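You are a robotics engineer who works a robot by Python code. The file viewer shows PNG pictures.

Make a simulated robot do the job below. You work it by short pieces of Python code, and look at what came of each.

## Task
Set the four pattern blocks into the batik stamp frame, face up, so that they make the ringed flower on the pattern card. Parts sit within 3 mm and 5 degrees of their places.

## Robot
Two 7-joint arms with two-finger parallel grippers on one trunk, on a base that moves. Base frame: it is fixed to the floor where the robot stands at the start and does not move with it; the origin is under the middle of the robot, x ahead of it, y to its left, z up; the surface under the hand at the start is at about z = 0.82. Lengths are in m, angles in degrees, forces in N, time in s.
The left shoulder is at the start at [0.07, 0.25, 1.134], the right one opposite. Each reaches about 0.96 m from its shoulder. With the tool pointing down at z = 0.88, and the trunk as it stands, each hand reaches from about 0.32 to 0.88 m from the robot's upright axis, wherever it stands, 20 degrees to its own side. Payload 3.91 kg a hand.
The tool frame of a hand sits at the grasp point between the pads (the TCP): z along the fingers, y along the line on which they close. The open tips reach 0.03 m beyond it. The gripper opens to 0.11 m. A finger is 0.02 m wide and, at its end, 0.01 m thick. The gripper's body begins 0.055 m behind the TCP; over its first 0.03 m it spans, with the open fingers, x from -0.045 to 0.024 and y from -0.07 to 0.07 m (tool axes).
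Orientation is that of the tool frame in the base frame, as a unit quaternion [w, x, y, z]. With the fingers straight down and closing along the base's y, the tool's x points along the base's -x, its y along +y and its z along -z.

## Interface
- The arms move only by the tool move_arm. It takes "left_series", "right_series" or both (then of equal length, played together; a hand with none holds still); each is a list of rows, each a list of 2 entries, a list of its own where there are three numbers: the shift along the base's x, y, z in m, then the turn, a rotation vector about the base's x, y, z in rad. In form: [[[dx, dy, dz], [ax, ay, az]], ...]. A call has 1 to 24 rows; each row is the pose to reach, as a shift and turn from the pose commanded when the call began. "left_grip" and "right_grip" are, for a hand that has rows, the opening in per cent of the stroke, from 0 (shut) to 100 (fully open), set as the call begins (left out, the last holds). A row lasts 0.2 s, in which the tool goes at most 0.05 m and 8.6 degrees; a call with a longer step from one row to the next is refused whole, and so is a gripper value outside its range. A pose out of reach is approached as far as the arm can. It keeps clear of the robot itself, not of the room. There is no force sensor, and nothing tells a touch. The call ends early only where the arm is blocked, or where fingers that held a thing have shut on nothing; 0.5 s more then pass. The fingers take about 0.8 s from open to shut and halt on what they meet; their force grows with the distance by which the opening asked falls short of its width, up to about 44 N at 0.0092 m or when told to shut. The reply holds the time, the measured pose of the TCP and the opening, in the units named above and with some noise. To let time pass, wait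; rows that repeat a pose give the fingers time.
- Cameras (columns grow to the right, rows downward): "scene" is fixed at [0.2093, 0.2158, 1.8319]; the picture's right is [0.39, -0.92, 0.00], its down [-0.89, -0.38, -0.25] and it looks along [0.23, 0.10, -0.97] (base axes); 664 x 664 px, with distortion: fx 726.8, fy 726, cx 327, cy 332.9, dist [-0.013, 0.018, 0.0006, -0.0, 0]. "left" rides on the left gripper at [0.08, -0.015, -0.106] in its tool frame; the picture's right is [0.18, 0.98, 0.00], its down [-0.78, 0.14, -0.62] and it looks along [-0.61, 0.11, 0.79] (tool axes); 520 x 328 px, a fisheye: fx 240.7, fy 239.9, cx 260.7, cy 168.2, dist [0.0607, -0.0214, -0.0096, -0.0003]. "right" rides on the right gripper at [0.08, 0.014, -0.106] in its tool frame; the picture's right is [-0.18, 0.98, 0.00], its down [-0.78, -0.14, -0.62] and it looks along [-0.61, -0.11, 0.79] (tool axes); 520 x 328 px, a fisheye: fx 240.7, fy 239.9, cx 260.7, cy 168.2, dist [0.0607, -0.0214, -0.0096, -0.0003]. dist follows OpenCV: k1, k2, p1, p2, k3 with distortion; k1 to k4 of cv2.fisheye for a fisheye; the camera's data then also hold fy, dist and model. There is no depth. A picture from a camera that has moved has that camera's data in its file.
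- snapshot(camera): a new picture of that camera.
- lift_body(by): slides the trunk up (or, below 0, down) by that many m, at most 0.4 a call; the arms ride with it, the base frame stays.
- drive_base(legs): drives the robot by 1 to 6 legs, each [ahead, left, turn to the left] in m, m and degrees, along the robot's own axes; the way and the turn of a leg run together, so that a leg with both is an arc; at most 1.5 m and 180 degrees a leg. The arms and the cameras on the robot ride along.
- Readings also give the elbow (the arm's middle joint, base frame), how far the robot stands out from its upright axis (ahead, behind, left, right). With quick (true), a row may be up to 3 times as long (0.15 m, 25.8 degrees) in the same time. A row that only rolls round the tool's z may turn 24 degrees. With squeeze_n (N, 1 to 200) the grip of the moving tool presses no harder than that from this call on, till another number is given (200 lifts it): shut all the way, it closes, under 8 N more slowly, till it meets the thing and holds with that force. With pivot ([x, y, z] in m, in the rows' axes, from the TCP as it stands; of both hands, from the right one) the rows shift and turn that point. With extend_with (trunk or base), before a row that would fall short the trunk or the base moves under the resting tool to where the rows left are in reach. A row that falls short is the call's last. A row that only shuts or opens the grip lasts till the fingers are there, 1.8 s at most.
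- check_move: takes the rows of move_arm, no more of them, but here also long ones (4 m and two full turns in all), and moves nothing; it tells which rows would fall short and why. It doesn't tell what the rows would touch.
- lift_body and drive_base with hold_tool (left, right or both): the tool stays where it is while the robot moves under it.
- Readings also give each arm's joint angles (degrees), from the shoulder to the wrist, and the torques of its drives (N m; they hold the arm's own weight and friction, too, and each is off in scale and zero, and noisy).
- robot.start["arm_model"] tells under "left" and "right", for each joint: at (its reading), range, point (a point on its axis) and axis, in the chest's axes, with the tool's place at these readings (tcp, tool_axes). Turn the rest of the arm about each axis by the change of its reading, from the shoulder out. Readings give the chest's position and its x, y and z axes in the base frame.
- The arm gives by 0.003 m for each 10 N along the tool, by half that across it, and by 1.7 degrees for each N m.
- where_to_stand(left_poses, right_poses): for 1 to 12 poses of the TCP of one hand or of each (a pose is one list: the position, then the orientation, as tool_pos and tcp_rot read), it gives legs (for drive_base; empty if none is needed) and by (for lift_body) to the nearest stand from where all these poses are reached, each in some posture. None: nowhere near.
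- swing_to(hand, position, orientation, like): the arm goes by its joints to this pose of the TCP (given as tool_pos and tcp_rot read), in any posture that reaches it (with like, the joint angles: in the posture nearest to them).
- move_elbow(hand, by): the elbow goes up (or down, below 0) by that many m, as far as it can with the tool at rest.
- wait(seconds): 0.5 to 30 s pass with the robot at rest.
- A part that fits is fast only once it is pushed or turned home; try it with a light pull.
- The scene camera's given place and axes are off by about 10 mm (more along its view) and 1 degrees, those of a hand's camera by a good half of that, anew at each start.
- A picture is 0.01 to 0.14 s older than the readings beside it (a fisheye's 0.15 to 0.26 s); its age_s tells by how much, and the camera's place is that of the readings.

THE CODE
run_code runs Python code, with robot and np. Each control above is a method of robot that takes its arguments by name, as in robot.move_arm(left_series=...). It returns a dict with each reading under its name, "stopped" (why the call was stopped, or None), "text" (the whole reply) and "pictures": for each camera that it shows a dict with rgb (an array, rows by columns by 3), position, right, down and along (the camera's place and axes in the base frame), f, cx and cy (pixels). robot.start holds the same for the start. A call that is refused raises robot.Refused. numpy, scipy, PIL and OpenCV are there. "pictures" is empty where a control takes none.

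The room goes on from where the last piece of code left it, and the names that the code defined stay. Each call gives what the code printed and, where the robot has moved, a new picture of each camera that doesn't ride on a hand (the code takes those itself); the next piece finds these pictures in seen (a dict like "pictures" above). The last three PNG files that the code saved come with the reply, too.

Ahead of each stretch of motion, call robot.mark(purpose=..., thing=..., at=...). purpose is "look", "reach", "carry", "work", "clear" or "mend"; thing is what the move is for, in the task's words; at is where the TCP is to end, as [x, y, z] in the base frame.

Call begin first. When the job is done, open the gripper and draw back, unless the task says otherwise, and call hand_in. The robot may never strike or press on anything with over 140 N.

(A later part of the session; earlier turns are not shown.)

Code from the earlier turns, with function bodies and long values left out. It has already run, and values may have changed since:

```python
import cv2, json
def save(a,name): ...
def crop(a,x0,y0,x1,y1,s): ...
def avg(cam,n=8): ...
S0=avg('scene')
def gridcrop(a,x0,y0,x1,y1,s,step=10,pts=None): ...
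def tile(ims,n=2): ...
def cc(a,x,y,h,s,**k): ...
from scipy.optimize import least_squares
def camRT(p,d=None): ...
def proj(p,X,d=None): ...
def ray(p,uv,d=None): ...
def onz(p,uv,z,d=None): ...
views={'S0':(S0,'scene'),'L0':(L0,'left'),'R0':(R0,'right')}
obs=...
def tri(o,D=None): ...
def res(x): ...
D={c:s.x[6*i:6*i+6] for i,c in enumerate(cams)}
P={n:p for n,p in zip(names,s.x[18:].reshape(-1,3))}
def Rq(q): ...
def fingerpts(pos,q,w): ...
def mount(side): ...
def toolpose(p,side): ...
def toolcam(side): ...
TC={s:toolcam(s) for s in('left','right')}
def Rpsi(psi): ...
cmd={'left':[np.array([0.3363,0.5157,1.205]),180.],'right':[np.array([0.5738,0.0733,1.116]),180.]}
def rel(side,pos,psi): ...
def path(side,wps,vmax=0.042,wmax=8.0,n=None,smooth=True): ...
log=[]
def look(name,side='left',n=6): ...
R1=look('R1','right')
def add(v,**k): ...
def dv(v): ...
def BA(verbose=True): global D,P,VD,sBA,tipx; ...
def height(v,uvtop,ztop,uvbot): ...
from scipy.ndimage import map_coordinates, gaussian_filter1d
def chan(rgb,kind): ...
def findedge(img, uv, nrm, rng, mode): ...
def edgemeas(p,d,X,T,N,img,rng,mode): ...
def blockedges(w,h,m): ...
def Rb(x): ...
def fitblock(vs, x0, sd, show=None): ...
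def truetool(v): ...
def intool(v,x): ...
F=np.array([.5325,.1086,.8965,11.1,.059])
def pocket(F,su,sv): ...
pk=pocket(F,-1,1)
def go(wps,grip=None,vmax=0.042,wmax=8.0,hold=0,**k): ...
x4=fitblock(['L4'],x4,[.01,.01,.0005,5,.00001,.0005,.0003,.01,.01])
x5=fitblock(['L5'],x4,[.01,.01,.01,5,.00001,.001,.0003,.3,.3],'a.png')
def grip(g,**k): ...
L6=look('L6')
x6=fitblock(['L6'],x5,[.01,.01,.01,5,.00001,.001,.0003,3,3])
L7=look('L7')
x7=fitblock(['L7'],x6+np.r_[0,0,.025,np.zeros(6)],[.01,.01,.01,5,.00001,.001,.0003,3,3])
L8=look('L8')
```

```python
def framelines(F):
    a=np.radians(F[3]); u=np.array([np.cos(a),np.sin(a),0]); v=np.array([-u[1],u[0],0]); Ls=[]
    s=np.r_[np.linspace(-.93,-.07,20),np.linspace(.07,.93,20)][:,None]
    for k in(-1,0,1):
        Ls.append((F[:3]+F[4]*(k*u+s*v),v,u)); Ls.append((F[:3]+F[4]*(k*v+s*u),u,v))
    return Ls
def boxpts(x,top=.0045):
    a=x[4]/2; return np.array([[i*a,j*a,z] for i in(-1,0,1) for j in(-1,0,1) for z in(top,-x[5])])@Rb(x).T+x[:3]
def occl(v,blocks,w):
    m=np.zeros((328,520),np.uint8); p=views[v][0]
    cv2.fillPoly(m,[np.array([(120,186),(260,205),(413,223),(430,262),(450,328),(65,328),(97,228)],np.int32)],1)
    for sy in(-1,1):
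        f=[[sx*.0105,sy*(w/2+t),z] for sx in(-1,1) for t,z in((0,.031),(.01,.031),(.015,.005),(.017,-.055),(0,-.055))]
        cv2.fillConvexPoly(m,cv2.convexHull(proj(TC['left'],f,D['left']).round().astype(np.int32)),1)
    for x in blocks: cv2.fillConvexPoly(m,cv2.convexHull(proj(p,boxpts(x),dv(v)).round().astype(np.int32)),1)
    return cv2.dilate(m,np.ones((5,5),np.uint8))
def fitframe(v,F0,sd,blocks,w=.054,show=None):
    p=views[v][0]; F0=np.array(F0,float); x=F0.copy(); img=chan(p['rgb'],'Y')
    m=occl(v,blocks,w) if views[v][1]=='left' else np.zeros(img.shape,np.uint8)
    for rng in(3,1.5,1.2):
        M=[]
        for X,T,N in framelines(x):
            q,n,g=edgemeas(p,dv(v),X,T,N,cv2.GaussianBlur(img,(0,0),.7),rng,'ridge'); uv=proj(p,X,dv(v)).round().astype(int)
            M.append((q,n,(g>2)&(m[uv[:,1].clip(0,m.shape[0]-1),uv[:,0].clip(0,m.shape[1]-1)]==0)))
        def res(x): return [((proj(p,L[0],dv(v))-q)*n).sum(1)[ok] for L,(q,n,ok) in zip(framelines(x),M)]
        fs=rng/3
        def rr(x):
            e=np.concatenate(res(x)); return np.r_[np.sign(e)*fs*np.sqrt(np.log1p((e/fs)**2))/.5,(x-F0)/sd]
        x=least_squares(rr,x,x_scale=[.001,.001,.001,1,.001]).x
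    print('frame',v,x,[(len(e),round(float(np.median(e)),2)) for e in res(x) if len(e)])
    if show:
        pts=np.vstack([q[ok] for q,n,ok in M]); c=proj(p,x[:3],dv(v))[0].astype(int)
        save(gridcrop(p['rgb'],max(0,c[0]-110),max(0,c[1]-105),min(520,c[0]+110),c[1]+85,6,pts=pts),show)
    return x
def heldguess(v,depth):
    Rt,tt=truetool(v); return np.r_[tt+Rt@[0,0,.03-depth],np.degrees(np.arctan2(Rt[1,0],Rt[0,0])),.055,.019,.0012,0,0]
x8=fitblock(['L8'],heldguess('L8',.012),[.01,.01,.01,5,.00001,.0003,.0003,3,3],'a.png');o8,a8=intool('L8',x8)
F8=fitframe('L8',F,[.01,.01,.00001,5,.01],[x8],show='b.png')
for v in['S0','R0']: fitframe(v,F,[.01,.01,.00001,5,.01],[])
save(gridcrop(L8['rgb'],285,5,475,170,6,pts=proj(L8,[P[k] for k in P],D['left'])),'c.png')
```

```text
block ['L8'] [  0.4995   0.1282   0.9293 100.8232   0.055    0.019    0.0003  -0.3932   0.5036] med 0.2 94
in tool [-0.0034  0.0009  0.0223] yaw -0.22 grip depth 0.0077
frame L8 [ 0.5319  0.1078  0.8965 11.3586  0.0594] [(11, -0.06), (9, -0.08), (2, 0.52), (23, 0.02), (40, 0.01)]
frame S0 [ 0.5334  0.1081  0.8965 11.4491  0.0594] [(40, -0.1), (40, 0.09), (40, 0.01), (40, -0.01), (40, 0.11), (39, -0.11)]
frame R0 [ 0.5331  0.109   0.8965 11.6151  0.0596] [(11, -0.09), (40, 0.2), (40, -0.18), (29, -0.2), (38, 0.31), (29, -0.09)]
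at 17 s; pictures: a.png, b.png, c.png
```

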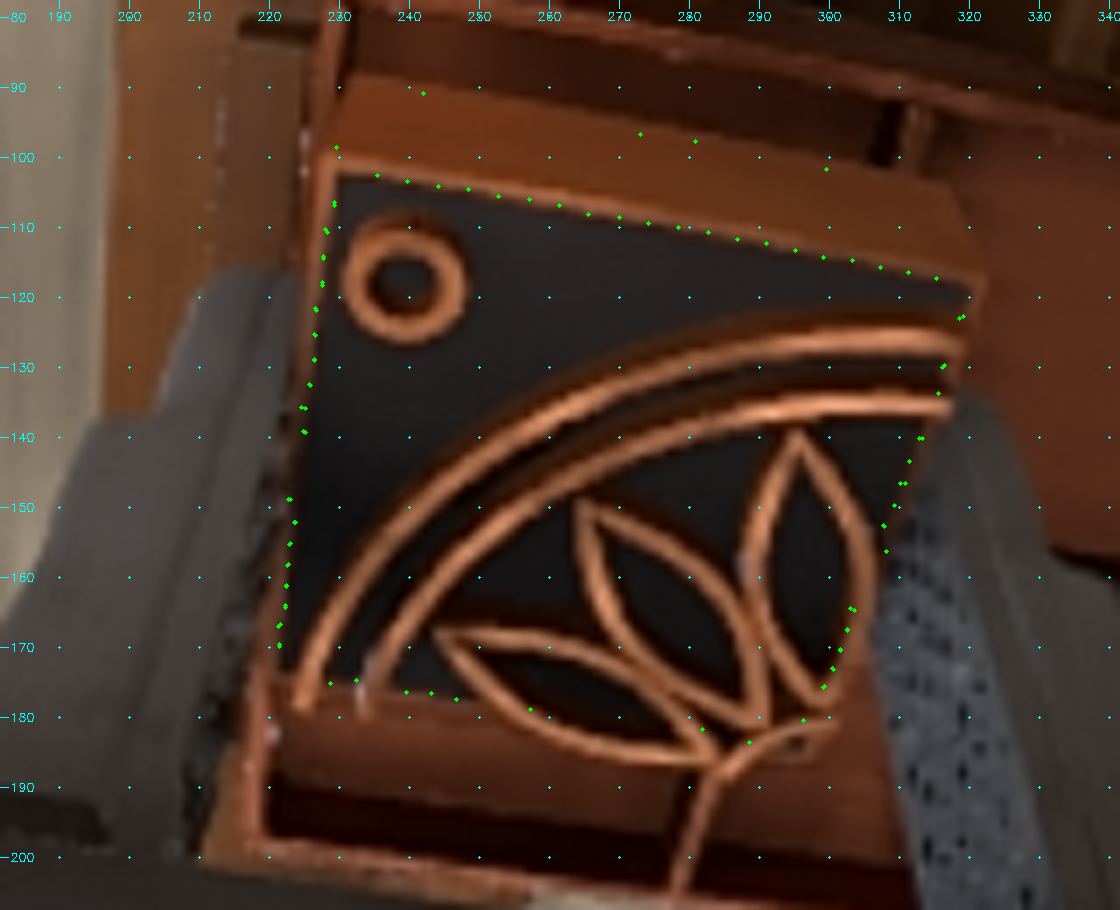

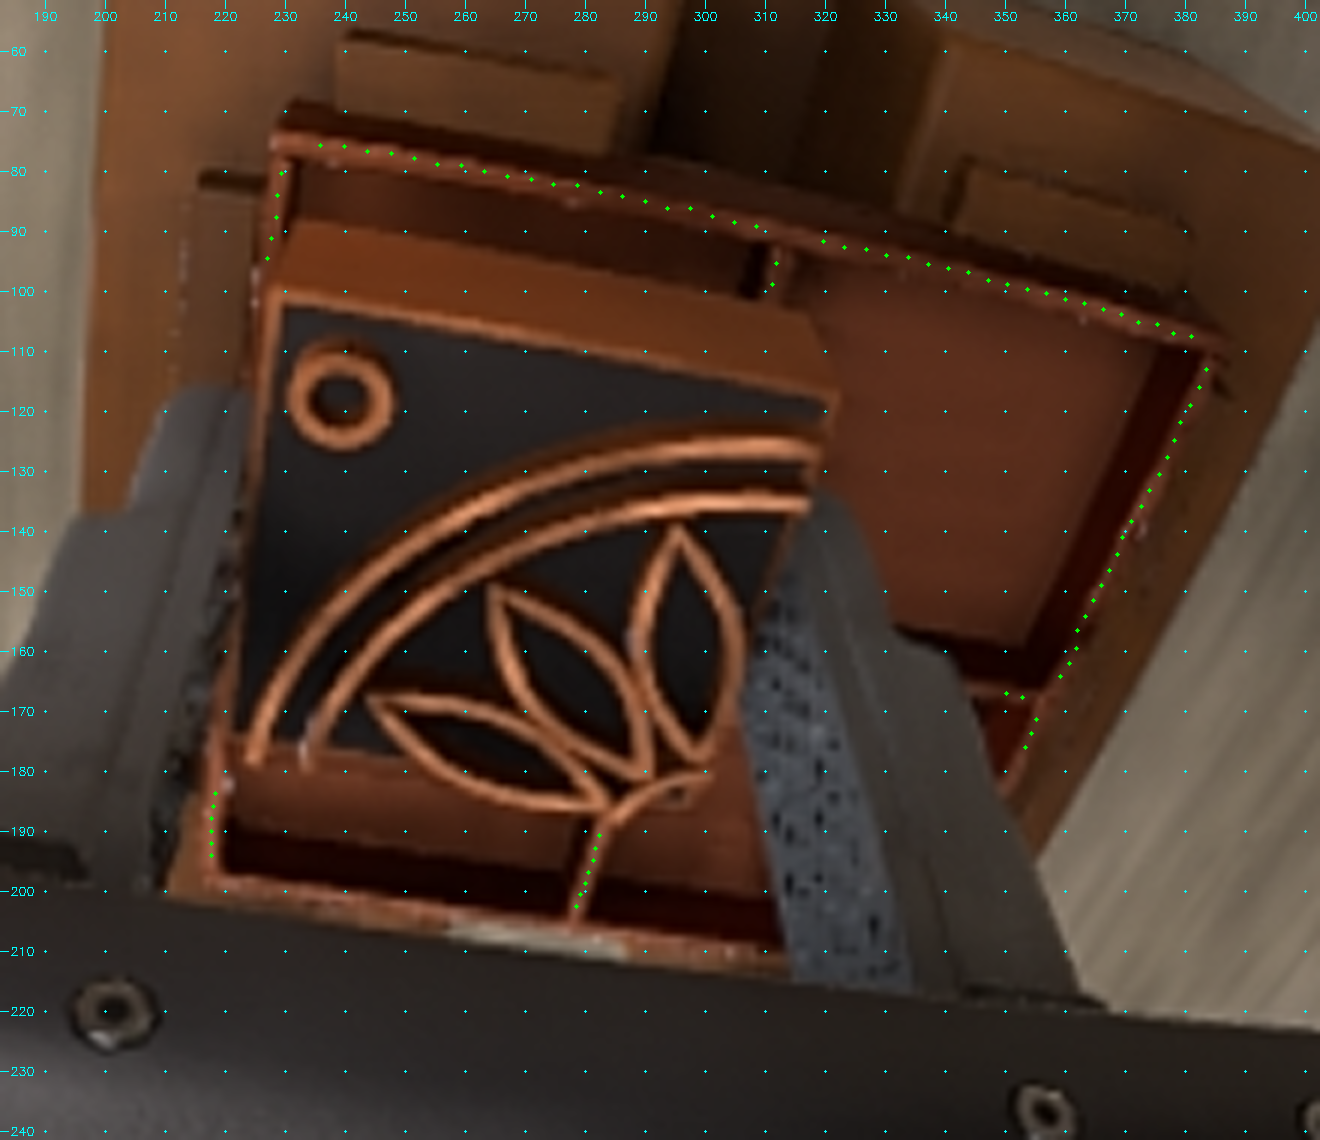

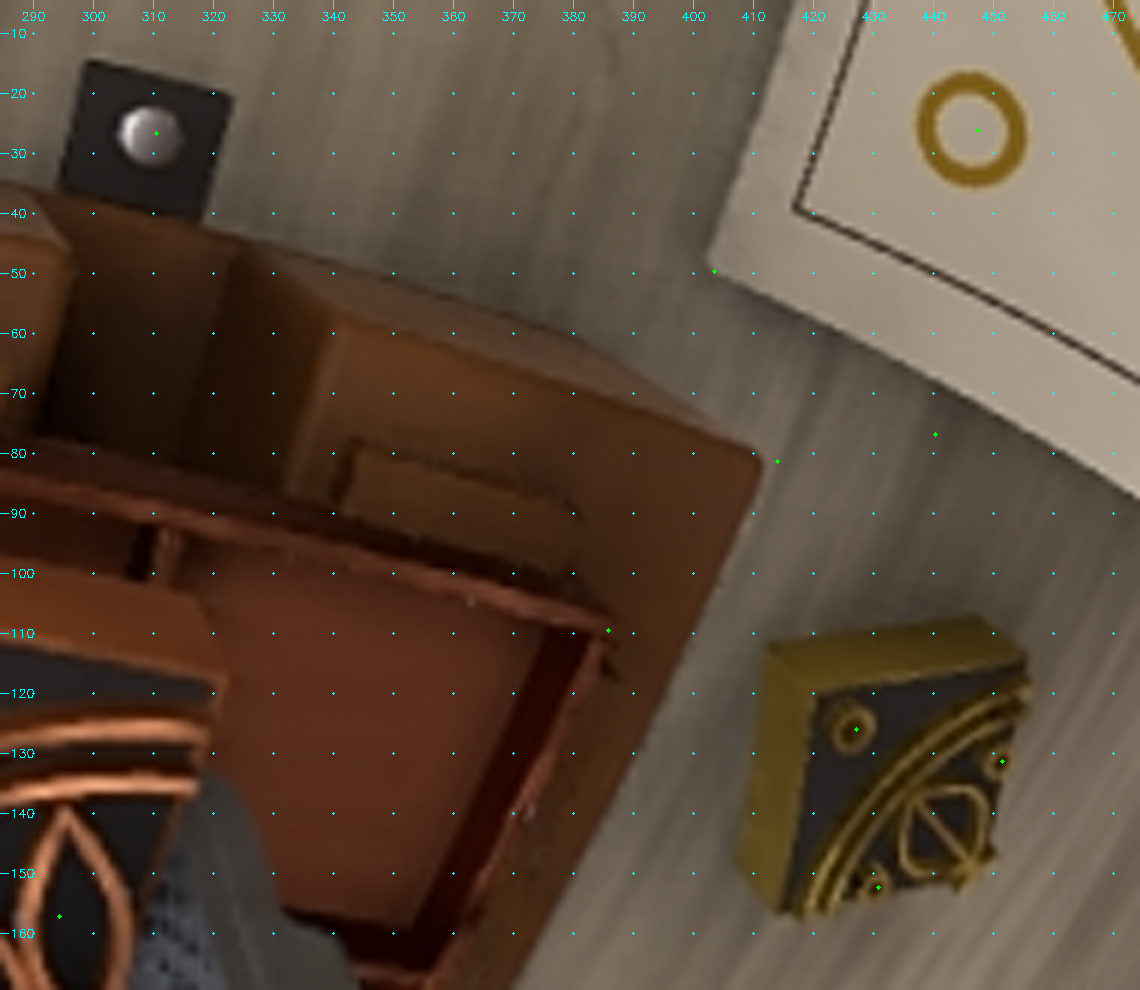

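```python
def framepts(F):
    return {n:F[:3]+2*(pocket(F,a,b)-F[:3]) for n,(a,b) in dict(Fc=(0,0),Ffl=(1,1),Ffr=(1,-1),Fnl=(-1,1),Fnr=(-1,-1)).items()}
for v,Fv in(('S0',fitframe('S0',F,[.01,.01,.00001,5,.01],[])),('L8',F8)):
    for n,X in framepts(Fv).items(): obs[n][v]=tuple(proj(views[v][0],X,dv(v))[0])
obs['Ffr'].pop('R1')
add('L8',b1=(309.6,27.1),kBR=(446.5,26),kcBR=(402.2,48.8),Dr=(426.6,126.2),Ds1=(451.2,131.6),Ds2=(430.4,152.6),wFL=(412.2,80.5))
BA(False)
for n in['Fc','Ffl','Ffr','Fnl','Fnr','Dr','b1','kBR','kcBR']: print(n,P[n],{v:np.round(proj(views[v][0],P[n],dv(v))[0]-uv,1).tolist() for v,uv in obs[n].items()})
F=np.r_[P['Fc'],11.4,.0594]
x7=fitblock(['L7'],x7,[.01,.01,.01,5,.00001,.001,.0003,3,3]);o7,a7=intool('L7',x7)
xh=heldguess('L8',.012)
F8=fitframe('L8',F,[.01,.01,.00001,5,.01],[xh])
Rt,tt=truetool('L8');print('tool',tt,'pocket-block',pocket(F8,-1,1)-(tt+Rt@(o7+[0,0,.019])))
# rectified views: on the wall tops' plane
def rect(v,F,z,half=.075,n=1200):
    a=np.radians(F[3]); u=np.array([np.cos(a),np.sin(a),0]); w=np.array([-u[1],u[0],0]); s=np.linspace(half,-half,n)
    X=np.r_[F[:2],z]+s[:,None,None]*u+s[None,:,None]*w
    uv=proj(views[v][0],X.reshape(-1,3),dv(v)).reshape(n,n,2).astype(np.float32)
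    return cv2.remap(views[v][0]['rgb'],uv[...,0],uv[...,1],cv2.INTER_CUBIC)
save(rect('L8',F8,F8[2]),'a.png')
a=np.radians(F8[3]); u=np.array([np.cos(a),np.sin(a),0]); w=np.array([-u[1],u[0],0])
def profile(v,X0,T,N,ss,ts):
    return np.array([map_coordinates(views[v][0]['rgb'][...,0].astype(float),proj(views[v][0],X0+s*N+np.outer(ts,T),dv(v)).T[::-1],order=3).mean() for s in ss]).round()
ss=np.arange(-.003,.0031,.00025)
print('left wall across',profile('L8',F8[:3]+F8[4]*w,u,w,ss,np.linspace(-.05,-.01,30)))
print('mid wall across',profile('L8',F8[:3],w,u,ss,np.linspace(.051,.056,10)))
ss=np.arange(0,.016,.001)
print('right wall down',profile('L8',F8[:3]-(F8[4]-.0012)*w,u,np.array([0,0,-1]),ss,np.linspace(-.05,-.01,30)))
print('far wall down',profile('L8',F8[:3]+(F8[4]-.0012)*u,w,np.array([0,0,-1]),ss,np.linspace(.01,.04,30)))
```

```text
frame S0 [ 0.5334  0.1081  0.8965 11.4491  0.0594] [(40, -0.1), (40, 0.09), (40, 0.01), (40, -0.01), (40, 0.11), (39, -0.11)]
{'scene': array([ 0.0004, -0.0041,  0.0184,  0.0055,  0.0211, -0.0137]), 'left': array([-0.0022, -0.0001, -0.0006, -0.0067, -0.0079, -0.0111]), 'right': array([-0.0013,  0.0065, -0.0076,  0.0197, -0.0038, -0.0035])} 0.009502801087763755 57.17274596786612 
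 {'L0': array([ 0.0006, -0.0001, -0.0003,  0.0002,  0.0005, -0.0005]), 'R0': array([ 0.0008, -0.0004, -0.0009,  0.0007,  0.0007,  0.0001]), 'L1': array([-0.0005, -0.0002,  0.0007,  0.0001,  0.0001, -0.0001]), 'R1': array([-0.0005, -0.0003,  0.0004, -0.0002, -0.0006, -0.0005]), 'L2': array([-0.0008,  0.0001, -0.0005, -0.0002, -0.0003,  0.    ]), 'L4': array([ 0.0001, -0.0003, -0.0003, -0.0003, -0.0006,  0.0007]), 'L8': array([ 0.0007,  0.0002,  0.    ,  0.0001,  0.0002, -0.    ])} 
 sd left [0.0003 0.0003 0.0005 0.0018 0.0017 0.0013]
Fc [0.5326 0.1082 0.8969] {'S0': [-0.1, -0.1], 'L0': [-0.0, 0.1], 'R0': [-0.1, 0.0], 'R1': [-0.1, -0.3], 'L8': [0.1, 0.0]}
Ffl [0.5792 0.1777 0.8968] {'S0': [0.2, 0.1], 'L0': [0.3, 0.2], 'R0': [1.0, -0.1], 'L8': [-0.2, 0.2]}
Ffr [0.6023 0.0615 0.8968] {'S0': [-0.1, 0.3], 'L0': [-0.0, 0.2], 'R0': [0.2, 0.3], 'L8': [-0.1, 0.1]}
Fnl [0.4628 0.1547 0.897 ] {'S0': [-0.0, -0.2], 'L0': [-0.3, -0.1], 'R1': [-0.1, -0.7], 'L8': [0.1, -0.0]}
Fnr [0.4861 0.0385 0.8969] {'S0': [-0.3, -0.2], 'L0': [-0.2, -0.7], 'R0': [-0.3, 0.0], 'R1': [-0.0, 0.2], 'L8': [0.1, -0.0]}
Dr [0.6802 0.175  0.8414] {'S0': [-0.0, 0.1], 'R0': [-0.1, -0.2], 'L4': [-0.2, 1.0], 'L8': [0.0, -0.1]}
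b1 [0.5129 0.2035 0.822 ] {'S0': [0.2, 0.0], 'L0': [0.1, 0.6], 'R0': [-0.1, 0.1], 'L8': [-0.2, -0.2]}
kBR [0.6206 0.2741 0.8526] {'S0': [-0.1, -0.0], 'R0': [-0.1, 0.0], 'R1': [-0.1, 0.3], 'L4': [-0.1, 0.0], 'L8': [-0.1, -0.1]}
kcBR [0.6092 0.2305 0.8217] {'S0': [-0.3, -0.2], 'R0': [-0.2, -0.3], 'L8': [0.0, 0.2]}
block ['L7'] [  0.5003   0.5667   0.8641 204.2752   0.055    0.0192   0.0013   0.0774  -0.4485] med 0.21 121
in tool [-0.0007  0.0003  0.0178] yaw 0.15 grip depth 0.0122
frame L8 [ 0.5326  0.1082  0.8969 11.2723  0.0593] [(9, -0.03), (8, -0.13), (2, 0.43), (23, 0.03), (40, -0.01)]
tool [0.4988 0.1315 0.9518] pocket-block [-0.0014  0.0005 -0.0181]
left wall across [53. 53. 54. 57. 63. 71. 79. 86. 90. 92. 95. 97. 99. 98. 92. 82. 69. 56. 47. 42. 40. 40. 41. 41. 40.]
mid wall across [14. 15. 16. 20. 26. 35. 45. 56. 66. 72. 74. 73. 71. 69. 68. 66. 63. 58. 53. 48. 44. 42. 41. 41. 42.]
right wall down [51. 26. 22. 22. 23. 23. 24. 24. 24. 26. 37. 52. 61. 63. 63. 64.]
far wall down [67. 48. 40. 39. 39. 39. 39. 39. 38. 38. 43. 52. 62. 67. 68. 69.]
at 17 s; pictures: a.png
```

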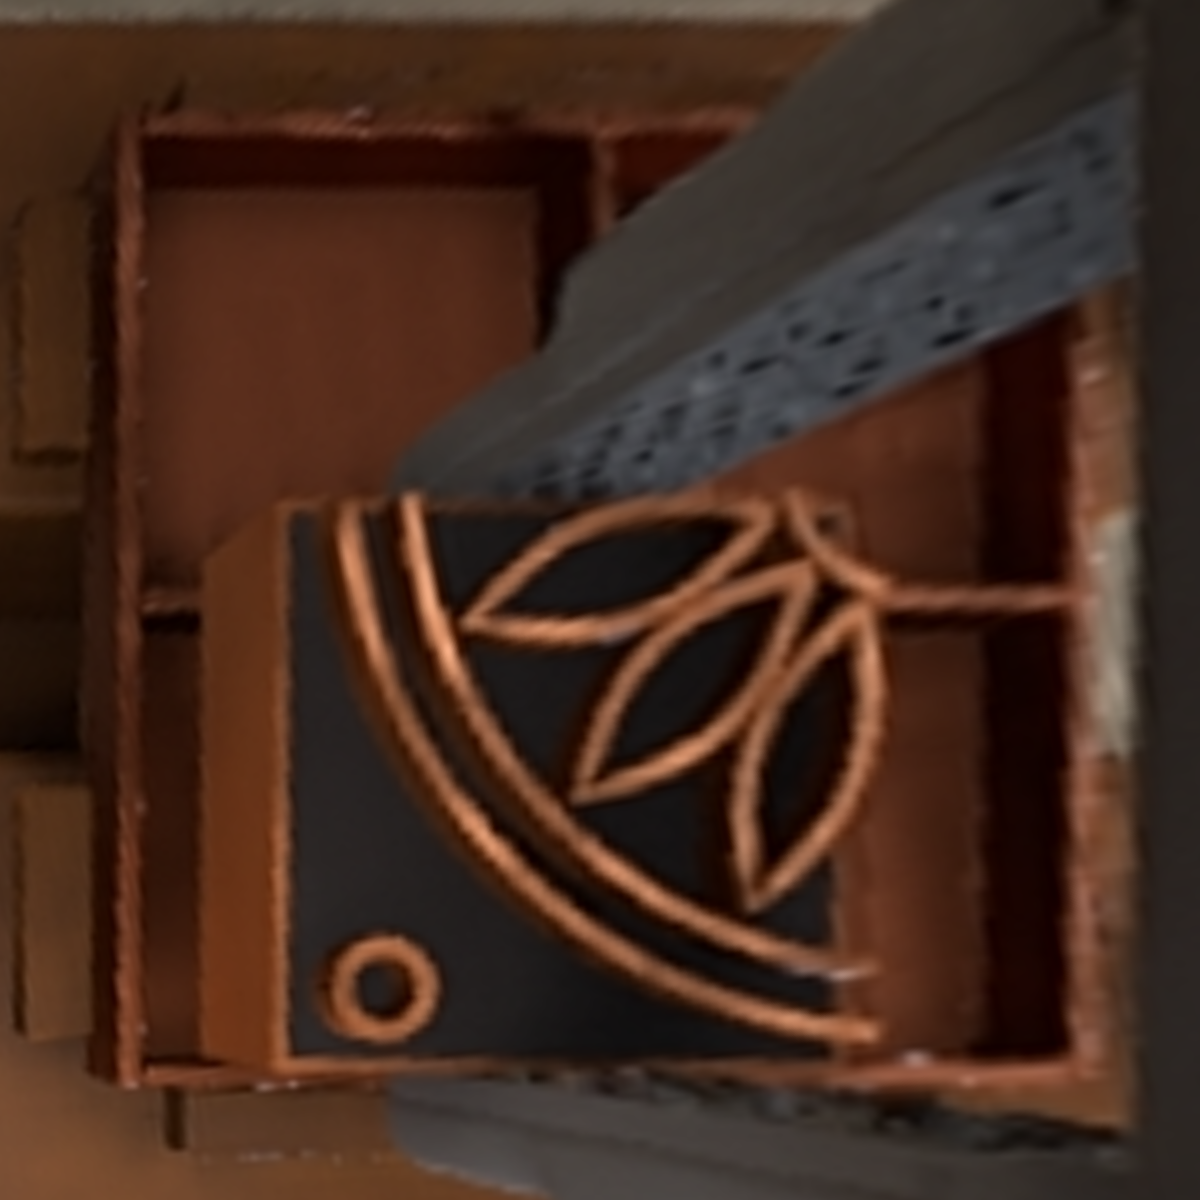

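```python
r=go([(cmd['left'][0]+[-.0014,.0005,-.015],101.2)],vmax=.015)
def offset(v,o,a,su,sv,others=[],show='a.png'):
    Rt,tt=truetool(v); xh=heldguess(v,.03-o[2]); xh[:3]=tt+Rt@o
    Fv=fitframe(v,F,[.01,.01,.0007,5,.00001],[xh]+others,show=show)
    d=pocket(Fv,su,sv)-(tt+Rt@(o+[0,0,.019])); da=(Fv[3]-xh[3]-a+45)%90-45
    print('pocket - block bottom',d,'tool axes',d@Rt,'yaw',round(da,2)); return d,da
L9=look('L9'); d,da=offset('L9',o7,a7,-1,1)
```

```text
3 rows; t 18.0 stopped: None | cmd [array([0.4965, 0.1324, 0.937 ]), np.float64(101.2)] | meas [0.4971, 0.1324, 0.9368] [-0.001, 0.635, 0.772, 0.0] 0.0537 [-63.8, 147.0, 57.8, 116.5, 103.2, -65.8, -4.4] [22.34, 2.67, 7.44, -0.51, -0.22, -0.08, 0.16] [0.3822, 0.4507, 1.2775]
L9 tool [0.4979 0.1317 0.9365] psi 101.15242650591821 z axis [-0.0008  0.0017 -1.    ]
frame L9 [ 0.5328  0.1078  0.8971 11.4109  0.0594] [(6, 0.34), (6, -0.29), (2, 0.28), (23, 0.32), (40, 0.0)]
pocket - block bottom [-0.0005 -0.0001 -0.0027] tool axes [-0.     -0.0005  0.0027] yaw 0.1
at 18 s; pictures: scene, a.png
```

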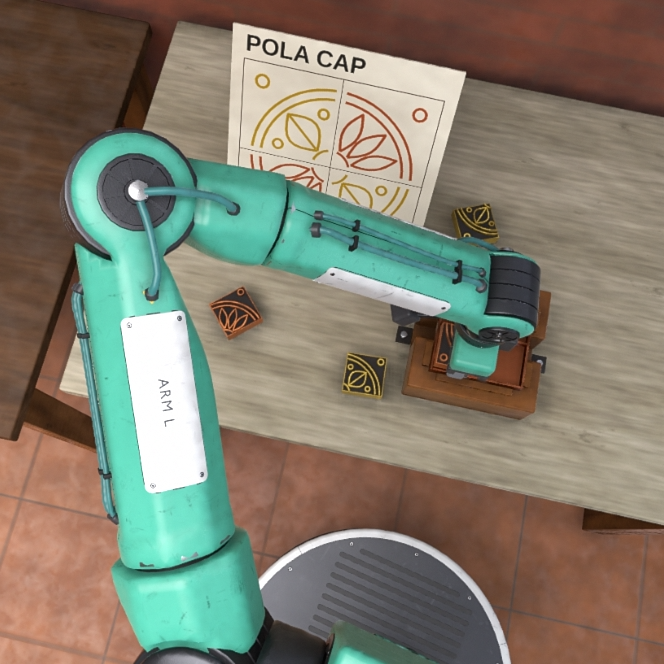

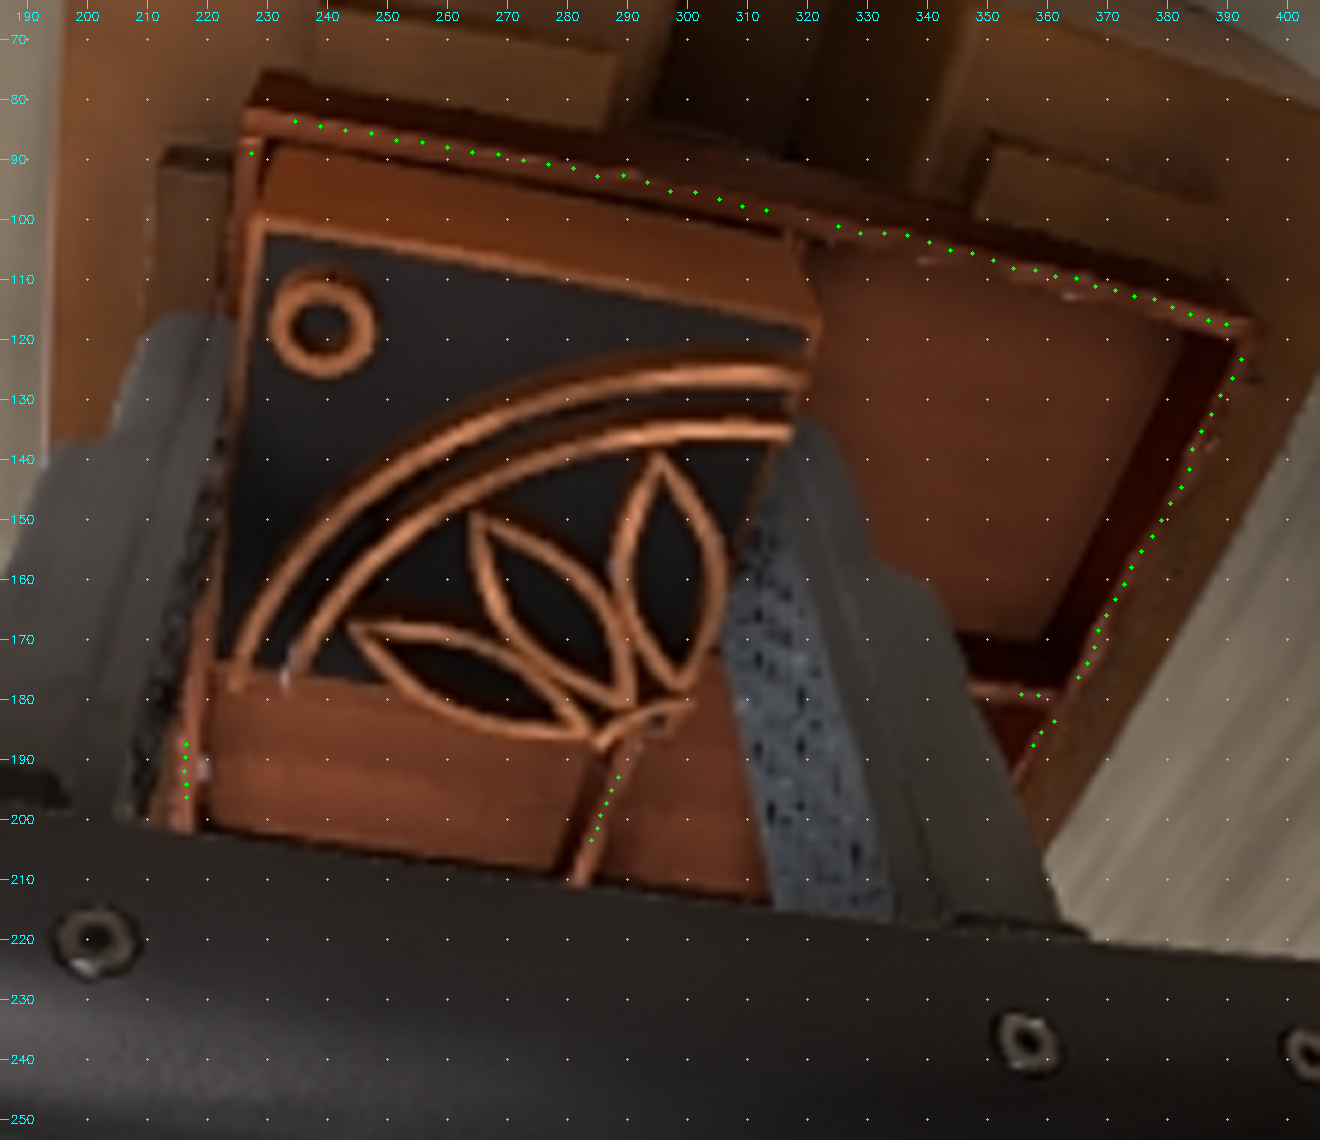

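```python
r=go([(cmd['left'][0]+[-.0005,0,-.003],101.25),(cmd['left'][0]+[-.0005,0,-.0086],101.25)],vmax=.008)
L10=look('L10'); d,da=offset('L10',o7,a7,-1,1)
```

```text
3 rows; t 19.0 stopped: None | cmd [array([0.496 , 0.1324, 0.9284]), np.float64(101.25)] | meas [0.496, 0.1322, 0.9315] [0.0, 0.635, 0.773, 0.0] 0.0537 [-64.8, 146.6, 58.2, 116.7, 102.0, -65.8, -3.9] [19.33, 1.6, 4.79, -0.17, -0.22, -0.46, 0.01] [0.3858, 0.4559, 1.2695]
L10 tool [0.4962 0.1325 0.9304] psi 101.17342577163183 z axis [ 0.0008  0.0003 -1.    ]
frame L10 [ 0.5321  0.1083  0.8968 11.203   0.0594] [(5, 0.22), (6, -0.23), (2, 0.14), (22, 0.03), (20, -0.01)]
pocket - block bottom [ 0.0006 -0.0002  0.0031] tool axes [-0.0003  0.0005 -0.0031] yaw -0.12
at 19 s; pictures: scene, a.png
```

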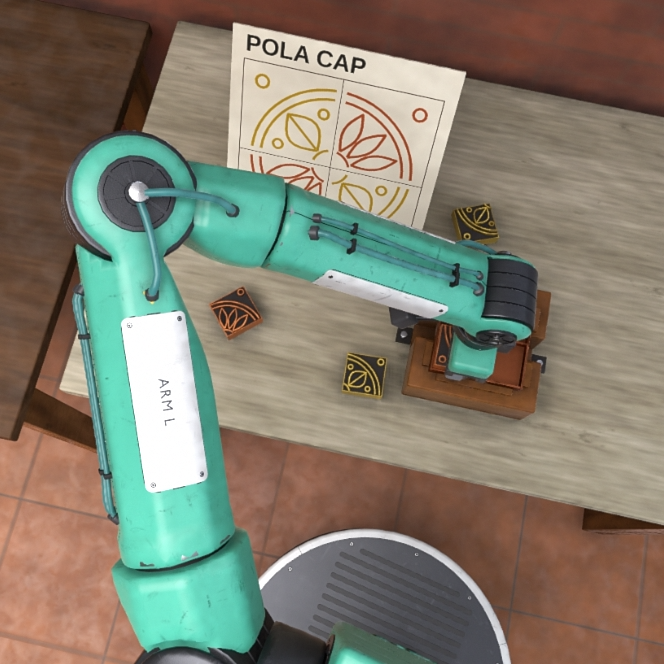

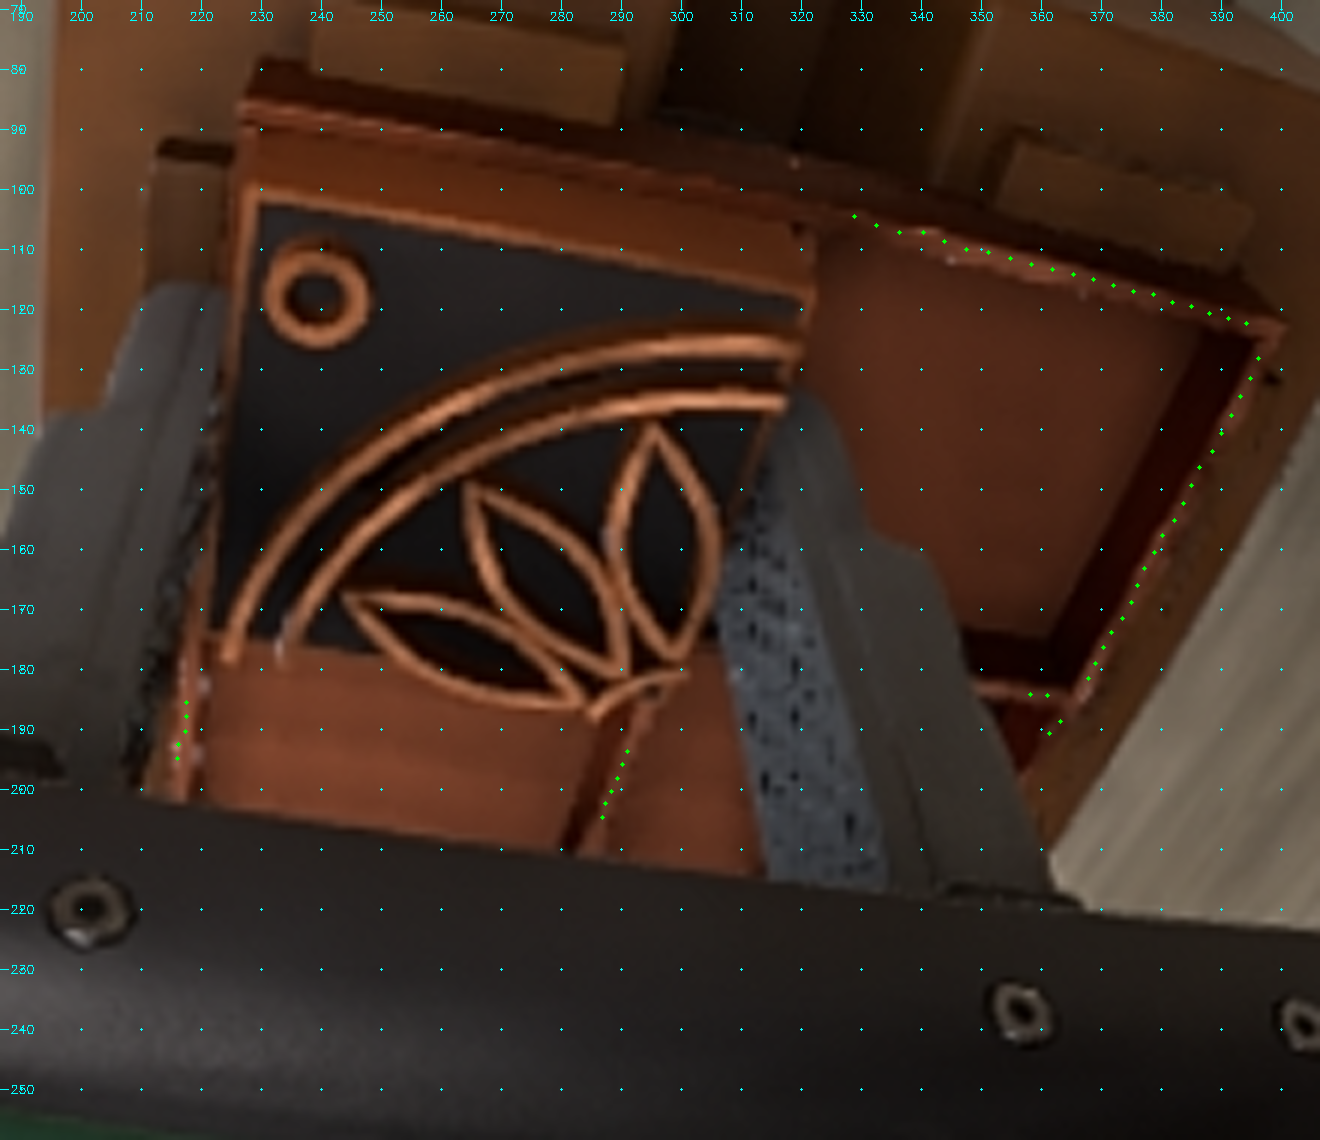

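```python
def enh(a,g=.6,k=1.5): return (255*np.clip(a/255.*k,0,1)**g).astype(np.uint8)
L10=look('L10',n=16)
save(tile([gridcrop(enh(p['rgb']),*b,11) for p in(L8,L9,L10) for b in((210,65,270,110),(295,80,355,125))]),'a.png')
S1=avg('scene');views['S1']=(S1,'scene');R2=look('R2','right',n=24)
save(np.hstack([gridcrop(enh(S0['rgb']),410,310,490,400,9),gridcrop(enh(S1['rgb']),410,310,490,400,9)]),'b.png')
save(np.hstack([gridcrop(enh(R1['rgb']),440,35,520,135,9),gridcrop(enh(R2['rgb']),440,35,520,135,9)]),'c.png')
```

```text
L10 tool [0.4962 0.1325 0.9304] psi 101.17342577163183 z axis [ 0.0008  0.0003 -1.    ]
R2 tool [ 0.4674 -0.2746  1.1171] psi 179.99258193710386 z axis [-0.0016 -0.0016 -1.    ]
at 19 s; pictures: a.png, b.png, c.png
```

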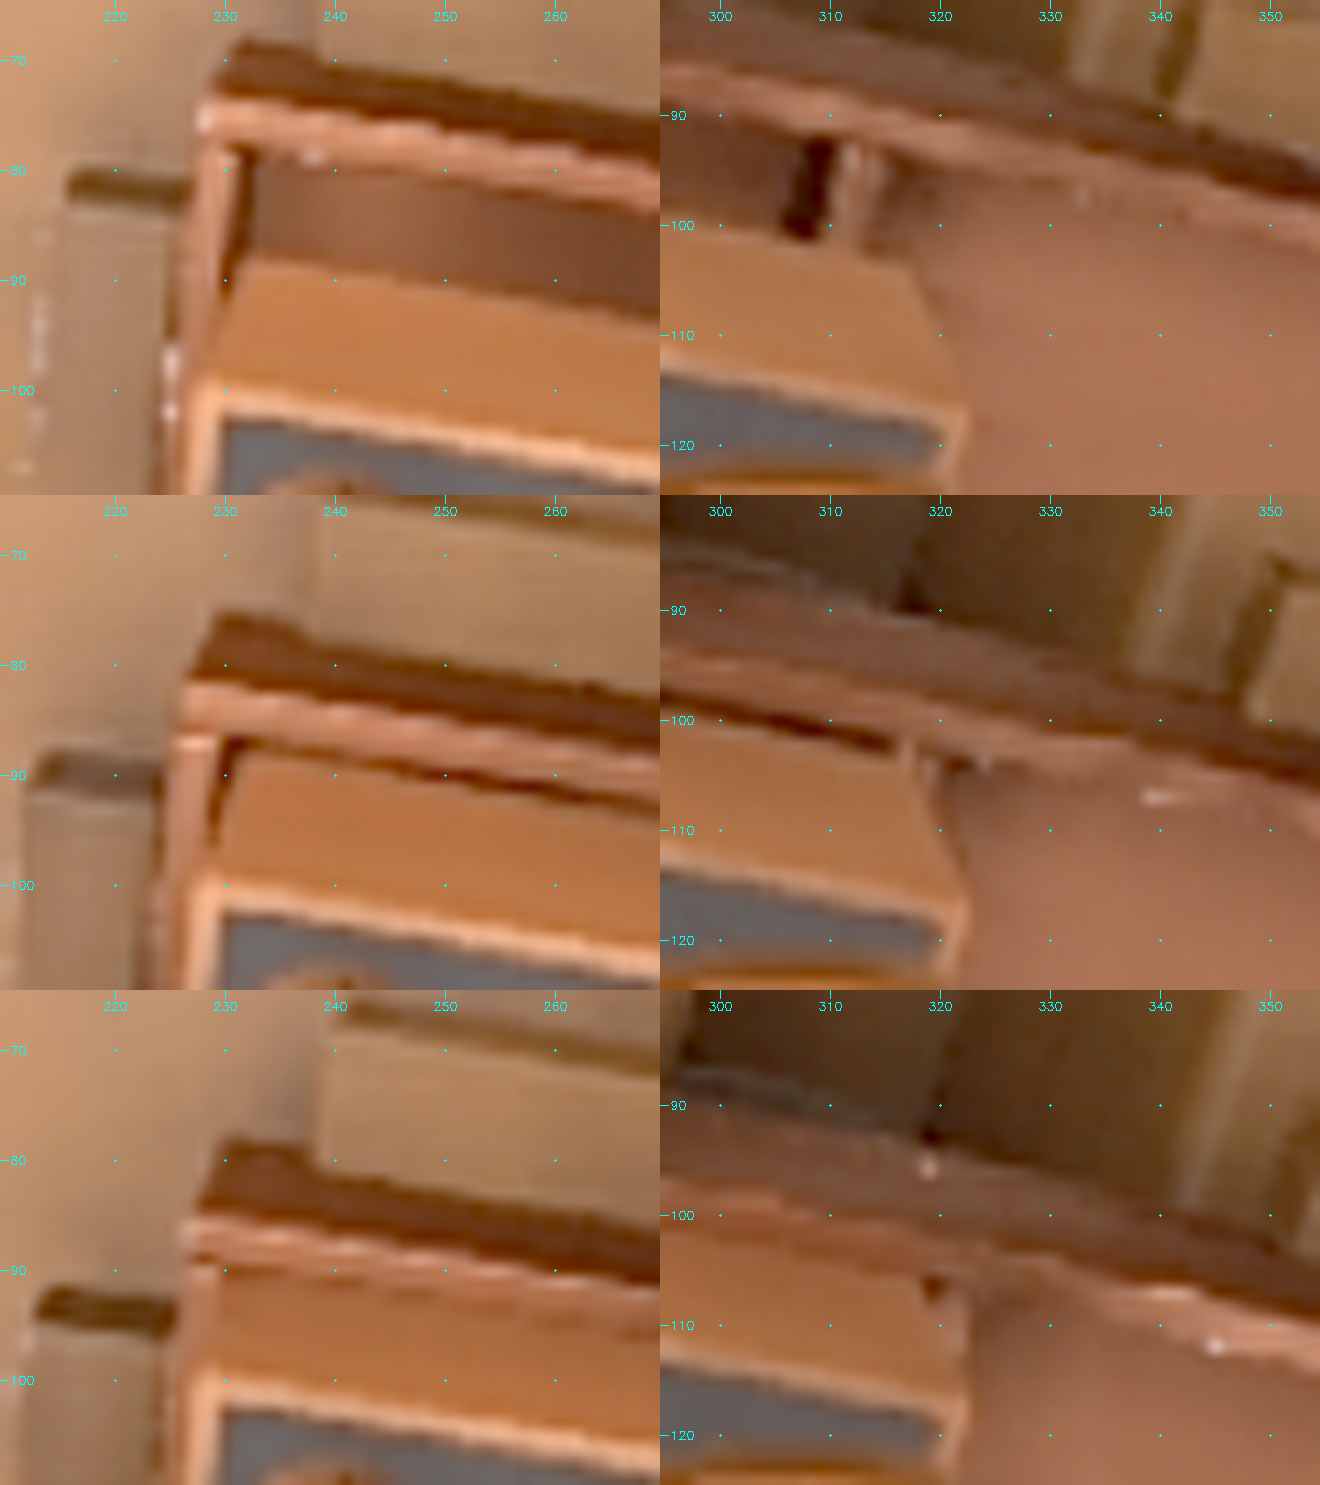

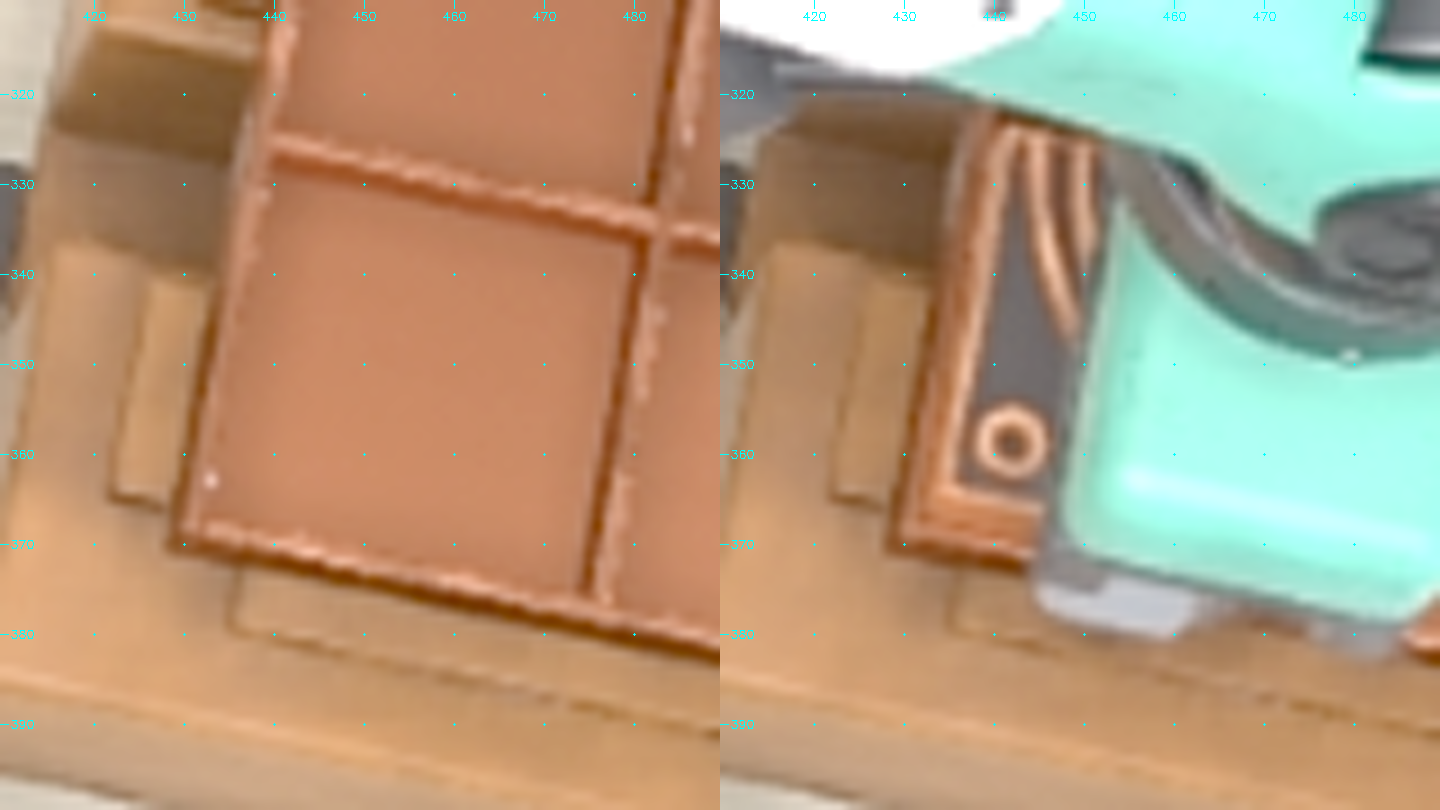

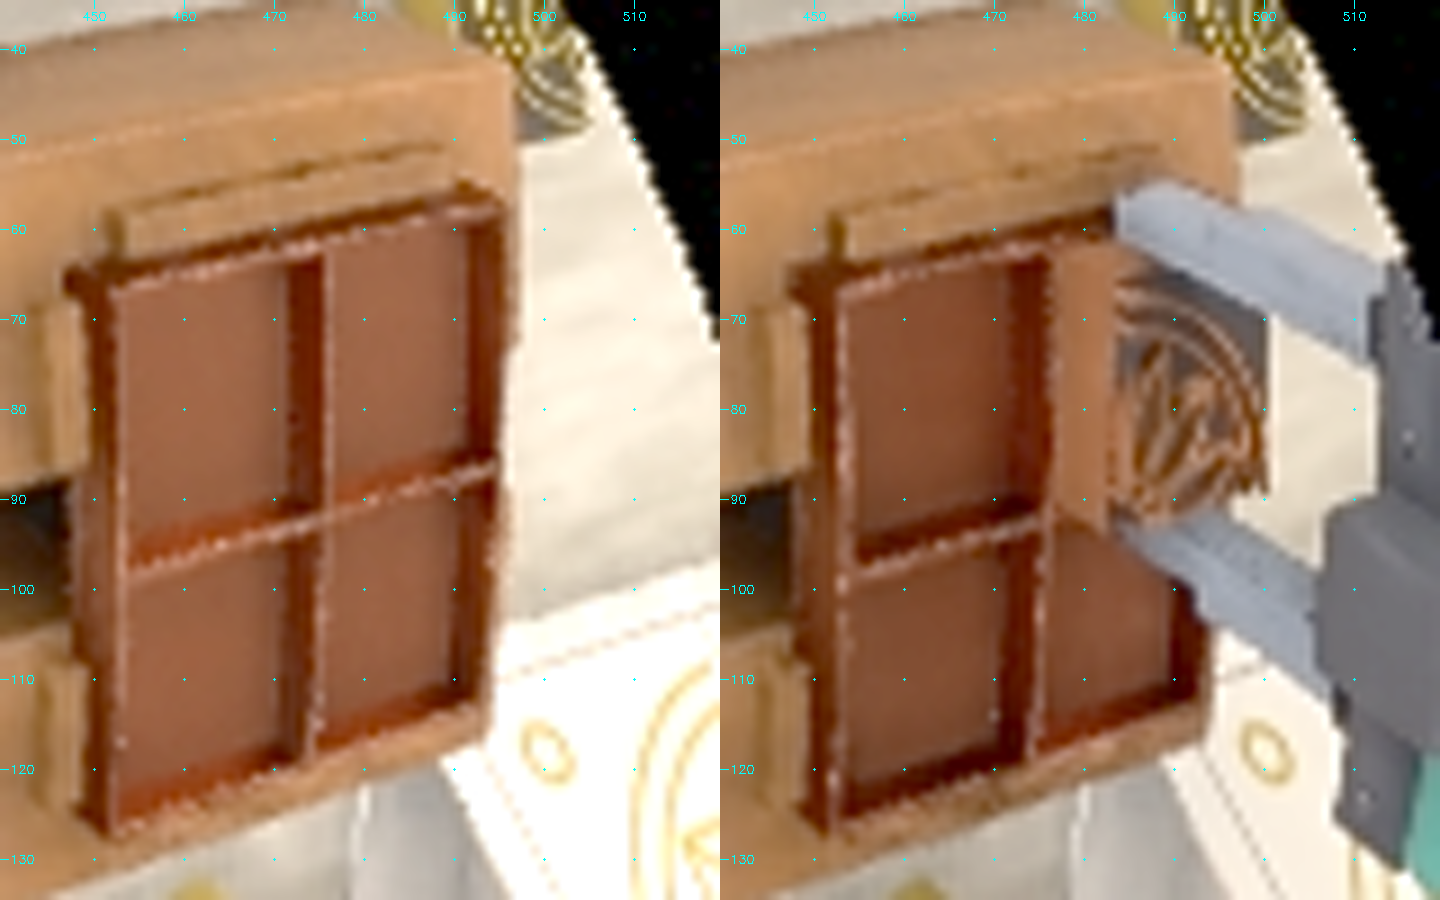

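```python
import matplotlib; matplotlib.use('Agg'); import matplotlib.pyplot as plt
fig,ax=plt.subplots(3,2,figsize=(15,12))
# profiles across the block's front bottom edge, in tool axes at the block bottom's level
ss=np.arange(.020,.036,.0001)
for i,(v,yr) in enumerate([('L7',(-.024,-.005)),('L9',(-.024,-.005)),('L10',(-.024,-.005)),('L10',(.035,.08))]):
    im=views[v][0]['rgb'].astype(float); ys=np.linspace(*yr,60)
    pr=np.array([[map_coordinates(im[...,c],proj(TC['left'],np.c_[np.full(60,s),ys,np.full(60,.037)],D['left']).T[::-1],order=1).mean() for c in range(3)] for s in ss])
    A_=ax.flat[i]
    for c,k in enumerate('rgb'): A_.plot(ss*1000,pr[:,c],k)
    A_.set_title(v+str(yr)); A_.grid(); A_.set_xticks(range(20,37))
for i,p in enumerate((R1,R2)):
    for c,k in enumerate('rgb'): ax[2,i].plot(range(466,490),p['rgb'][70:86,466:490,c].mean(0),k+'.-')
    ax[2,i].grid()
plt.tight_layout();plt.savefig('a.png',dpi=85)
Rt,tt=truetool('L10'); xh=heldguess('L10',.0122); xh[:3]=tt+Rt@o7
ft=tt+np.array([[sx*.0095,sy*(.0275+t),.03] for sx in(-1,1) for sy in(-1,1) for t in(0,.009)])@Rt.T
pts=np.vstack([boxpts(xh,0)[::2],ft,list(framepts(F).values())])
save(gridcrop(enh(R2['rgb']),445,40,520,130,13,pts=proj(R1,pts,dv('R1'))),'b.png')
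print(proj(R1,[pocket(F,-1,0)+[0,0,z] for z in(-.01,0,.01,.016,.019)],dv('R1')))
print(proj(R1,[pocket(F,-1,0)+w*.0034+[0,0,z] for z in(.016,.019)],dv('R1')))
```

```text
Traceback (most recent call last):
  File "code27", line 2, in <module>
    import matplotlib; matplotlib.use('Agg'); import matplotlib.pyplot as plt
    ^^^^^^^^^^^^^^^^^
ModuleNotFoundError: No module named 'matplotlib'
at 19 s; pictures: none, as the robot has not moved
```

```python
ss=np.arange(.024,.0321,.00025); print((ss*1000).round(2))
for i,(v,yr) in enumerate([('L7',(-.024,-.005)),('L9',(-.024,-.005)),('L10',(-.024,-.005)),('L10',(.005,.024)),('L10',(.035,.08))]):
    im=views[v][0]['rgb'].astype(float); ys=np.linspace(*yr,60)
    pr=np.array([[map_coordinates(im[...,c],proj(TC['left'],np.c_[np.full(60,s),ys,np.full(60,.037)],D['left']).T[::-1],order=1).mean() for c in(0,2)] for s in ss])
    print(v,yr);print(pr.T.round().astype(int))
for p in(R1,R2): print(p['rgb'][70:86,466:490].mean(0).T.round().astype(int))
Rt,tt=truetool('L10'); xh=heldguess('L10',.0122); xh[:3]=tt+Rt@o7
ft=tt+np.array([[sx*.0095,sy*(.0275+t),.03] for sx in(-1,1) for sy in(-1,1) for t in(0,.009)])@Rt.T
pts=np.vstack([boxpts(xh,0)[::2],ft,list(framepts(F).values())])
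save(gridcrop(enh(R2['rgb']),445,40,520,130,13,pts=proj(R1,pts,dv('R1'))),'b.png')
print(proj(R1,[pocket(F,-1,0)+[0,0,z] for z in(-.01,0,.01,.016,.019)],dv('R1')))
print(proj(R1,[pocket(F,-1,0)+w*.0034+[0,0,z] for z in(.016,.019)],dv('R1')))
```

```text
[24.   24.25 24.5  24.75 25.   25.25 25.5  25.75 26.   26.25 26.5  26.75 27.   27.25 27.5  27.75 28.   28.25 28.5  28.75 29.   29.25 29.5  29.75
 30.   30.25 30.5  30.75 31.   31.25 31.5  31.75 32.  ]
L7 (-0.024, -0.005)
[[151 151 151 151 151 150 149 147 145 142 138 134 129 124 120 117 115 114 114 115 116 117 119 120 122 124 126 127 129 130 131 132 134]
 [ 47  48  48  48  48  49  50  52  54  58  62  67  72  76  79  82  85  87  88  90  91  92  93  94  95  97  98  99 100 101 102 103 104]]
L9 (-0.024, -0.005)
[[ 97  97  97  97  96  96  96  95  93  90  85  77  66  58  55  60  71  82  90  96 100 103 106 106 102  94  81  65  52  44  41  40  41]
 [ 19  19  19  19  19  19  20  21  21  21  20  16  10   4   3   6  13  20  25  27  29  31  33  35  34  29  21  12   5   1   0   1   2]]
L10 (-0.024, -0.005)
[[ 86  85  84  83  81  80  79  81  84  88  91  94  96  98 102 103  96  83  68  56  47  42  40  40  40  40  41  41  41  42  44  49  56]
 [ 16  16  16  15  14  13  13  14  17  20  22  24  25  28  33  35  32  23  13   6   2   1   1   2   2   3   3   3   2   2   2   5  10]]
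L10 (0.005, 0.024)
[[77 76 75 74 72 70 67 66 65 65 67 68 69 70 71 72 71 67 60 54 50 47 45 44 43 43 42 42 41 41 41 41 41]
 [15 15 15 15 14 12 11 10  9 10 11 12 13 14 16 18 18 17 13 10  9  8  9  9 10 10 10  9  9  8  8  8  8]]
L10 (0.035, 0.08)
[[62 62 61 61 63 65 69 74 78 82 85 87 88 88 88 86 81 73 63 53 43 37 33 32 32 32 32 32 32 32 33 33 35]
 [17 16 16 16 16 18 20 23 26 28 29 30 30 30 30 30 28 23 17 10  5  2  1  2  2  3  4  4  4  4  5  5  5]]
[[77 75 72 68 63 60 41 38 40 43 83 74 75 75 76 76 77 76 76 75 74 72 69 64]
 [37 36 35 32 29 28 10  7  6  7 45 35 36 36 36 36 37 36 36 36 35 34 32 29]
 [21 20 19 17 15 17  2  0  0  0 32 20 20 20 20 20 21 21 20 20 20 19 18 16]]
[[58 56 54 51 47 44 39 36 37 38 48 76 80 82 86 89 89 81 70 67 52 47 51 57]
 [22 21 19 17 15 13  8  5  6  5 14 39 41 41 43 46 47 44 38 41 29 25 29 35]
 [10  8  7  6  5  5  2  0  1  0  5 24 22 21 22 24 26 26 24 28 18 14 17 24]]
[[472.428   75.2166]
 [475.8947  77.0818]
 [479.4349  79.0273]
 [481.594   80.2347]
 [482.6833  80.8499]]
[[482.8032  79.9141]
 [483.8913  80.5276]]
at 19 s; pictures: b.png
```

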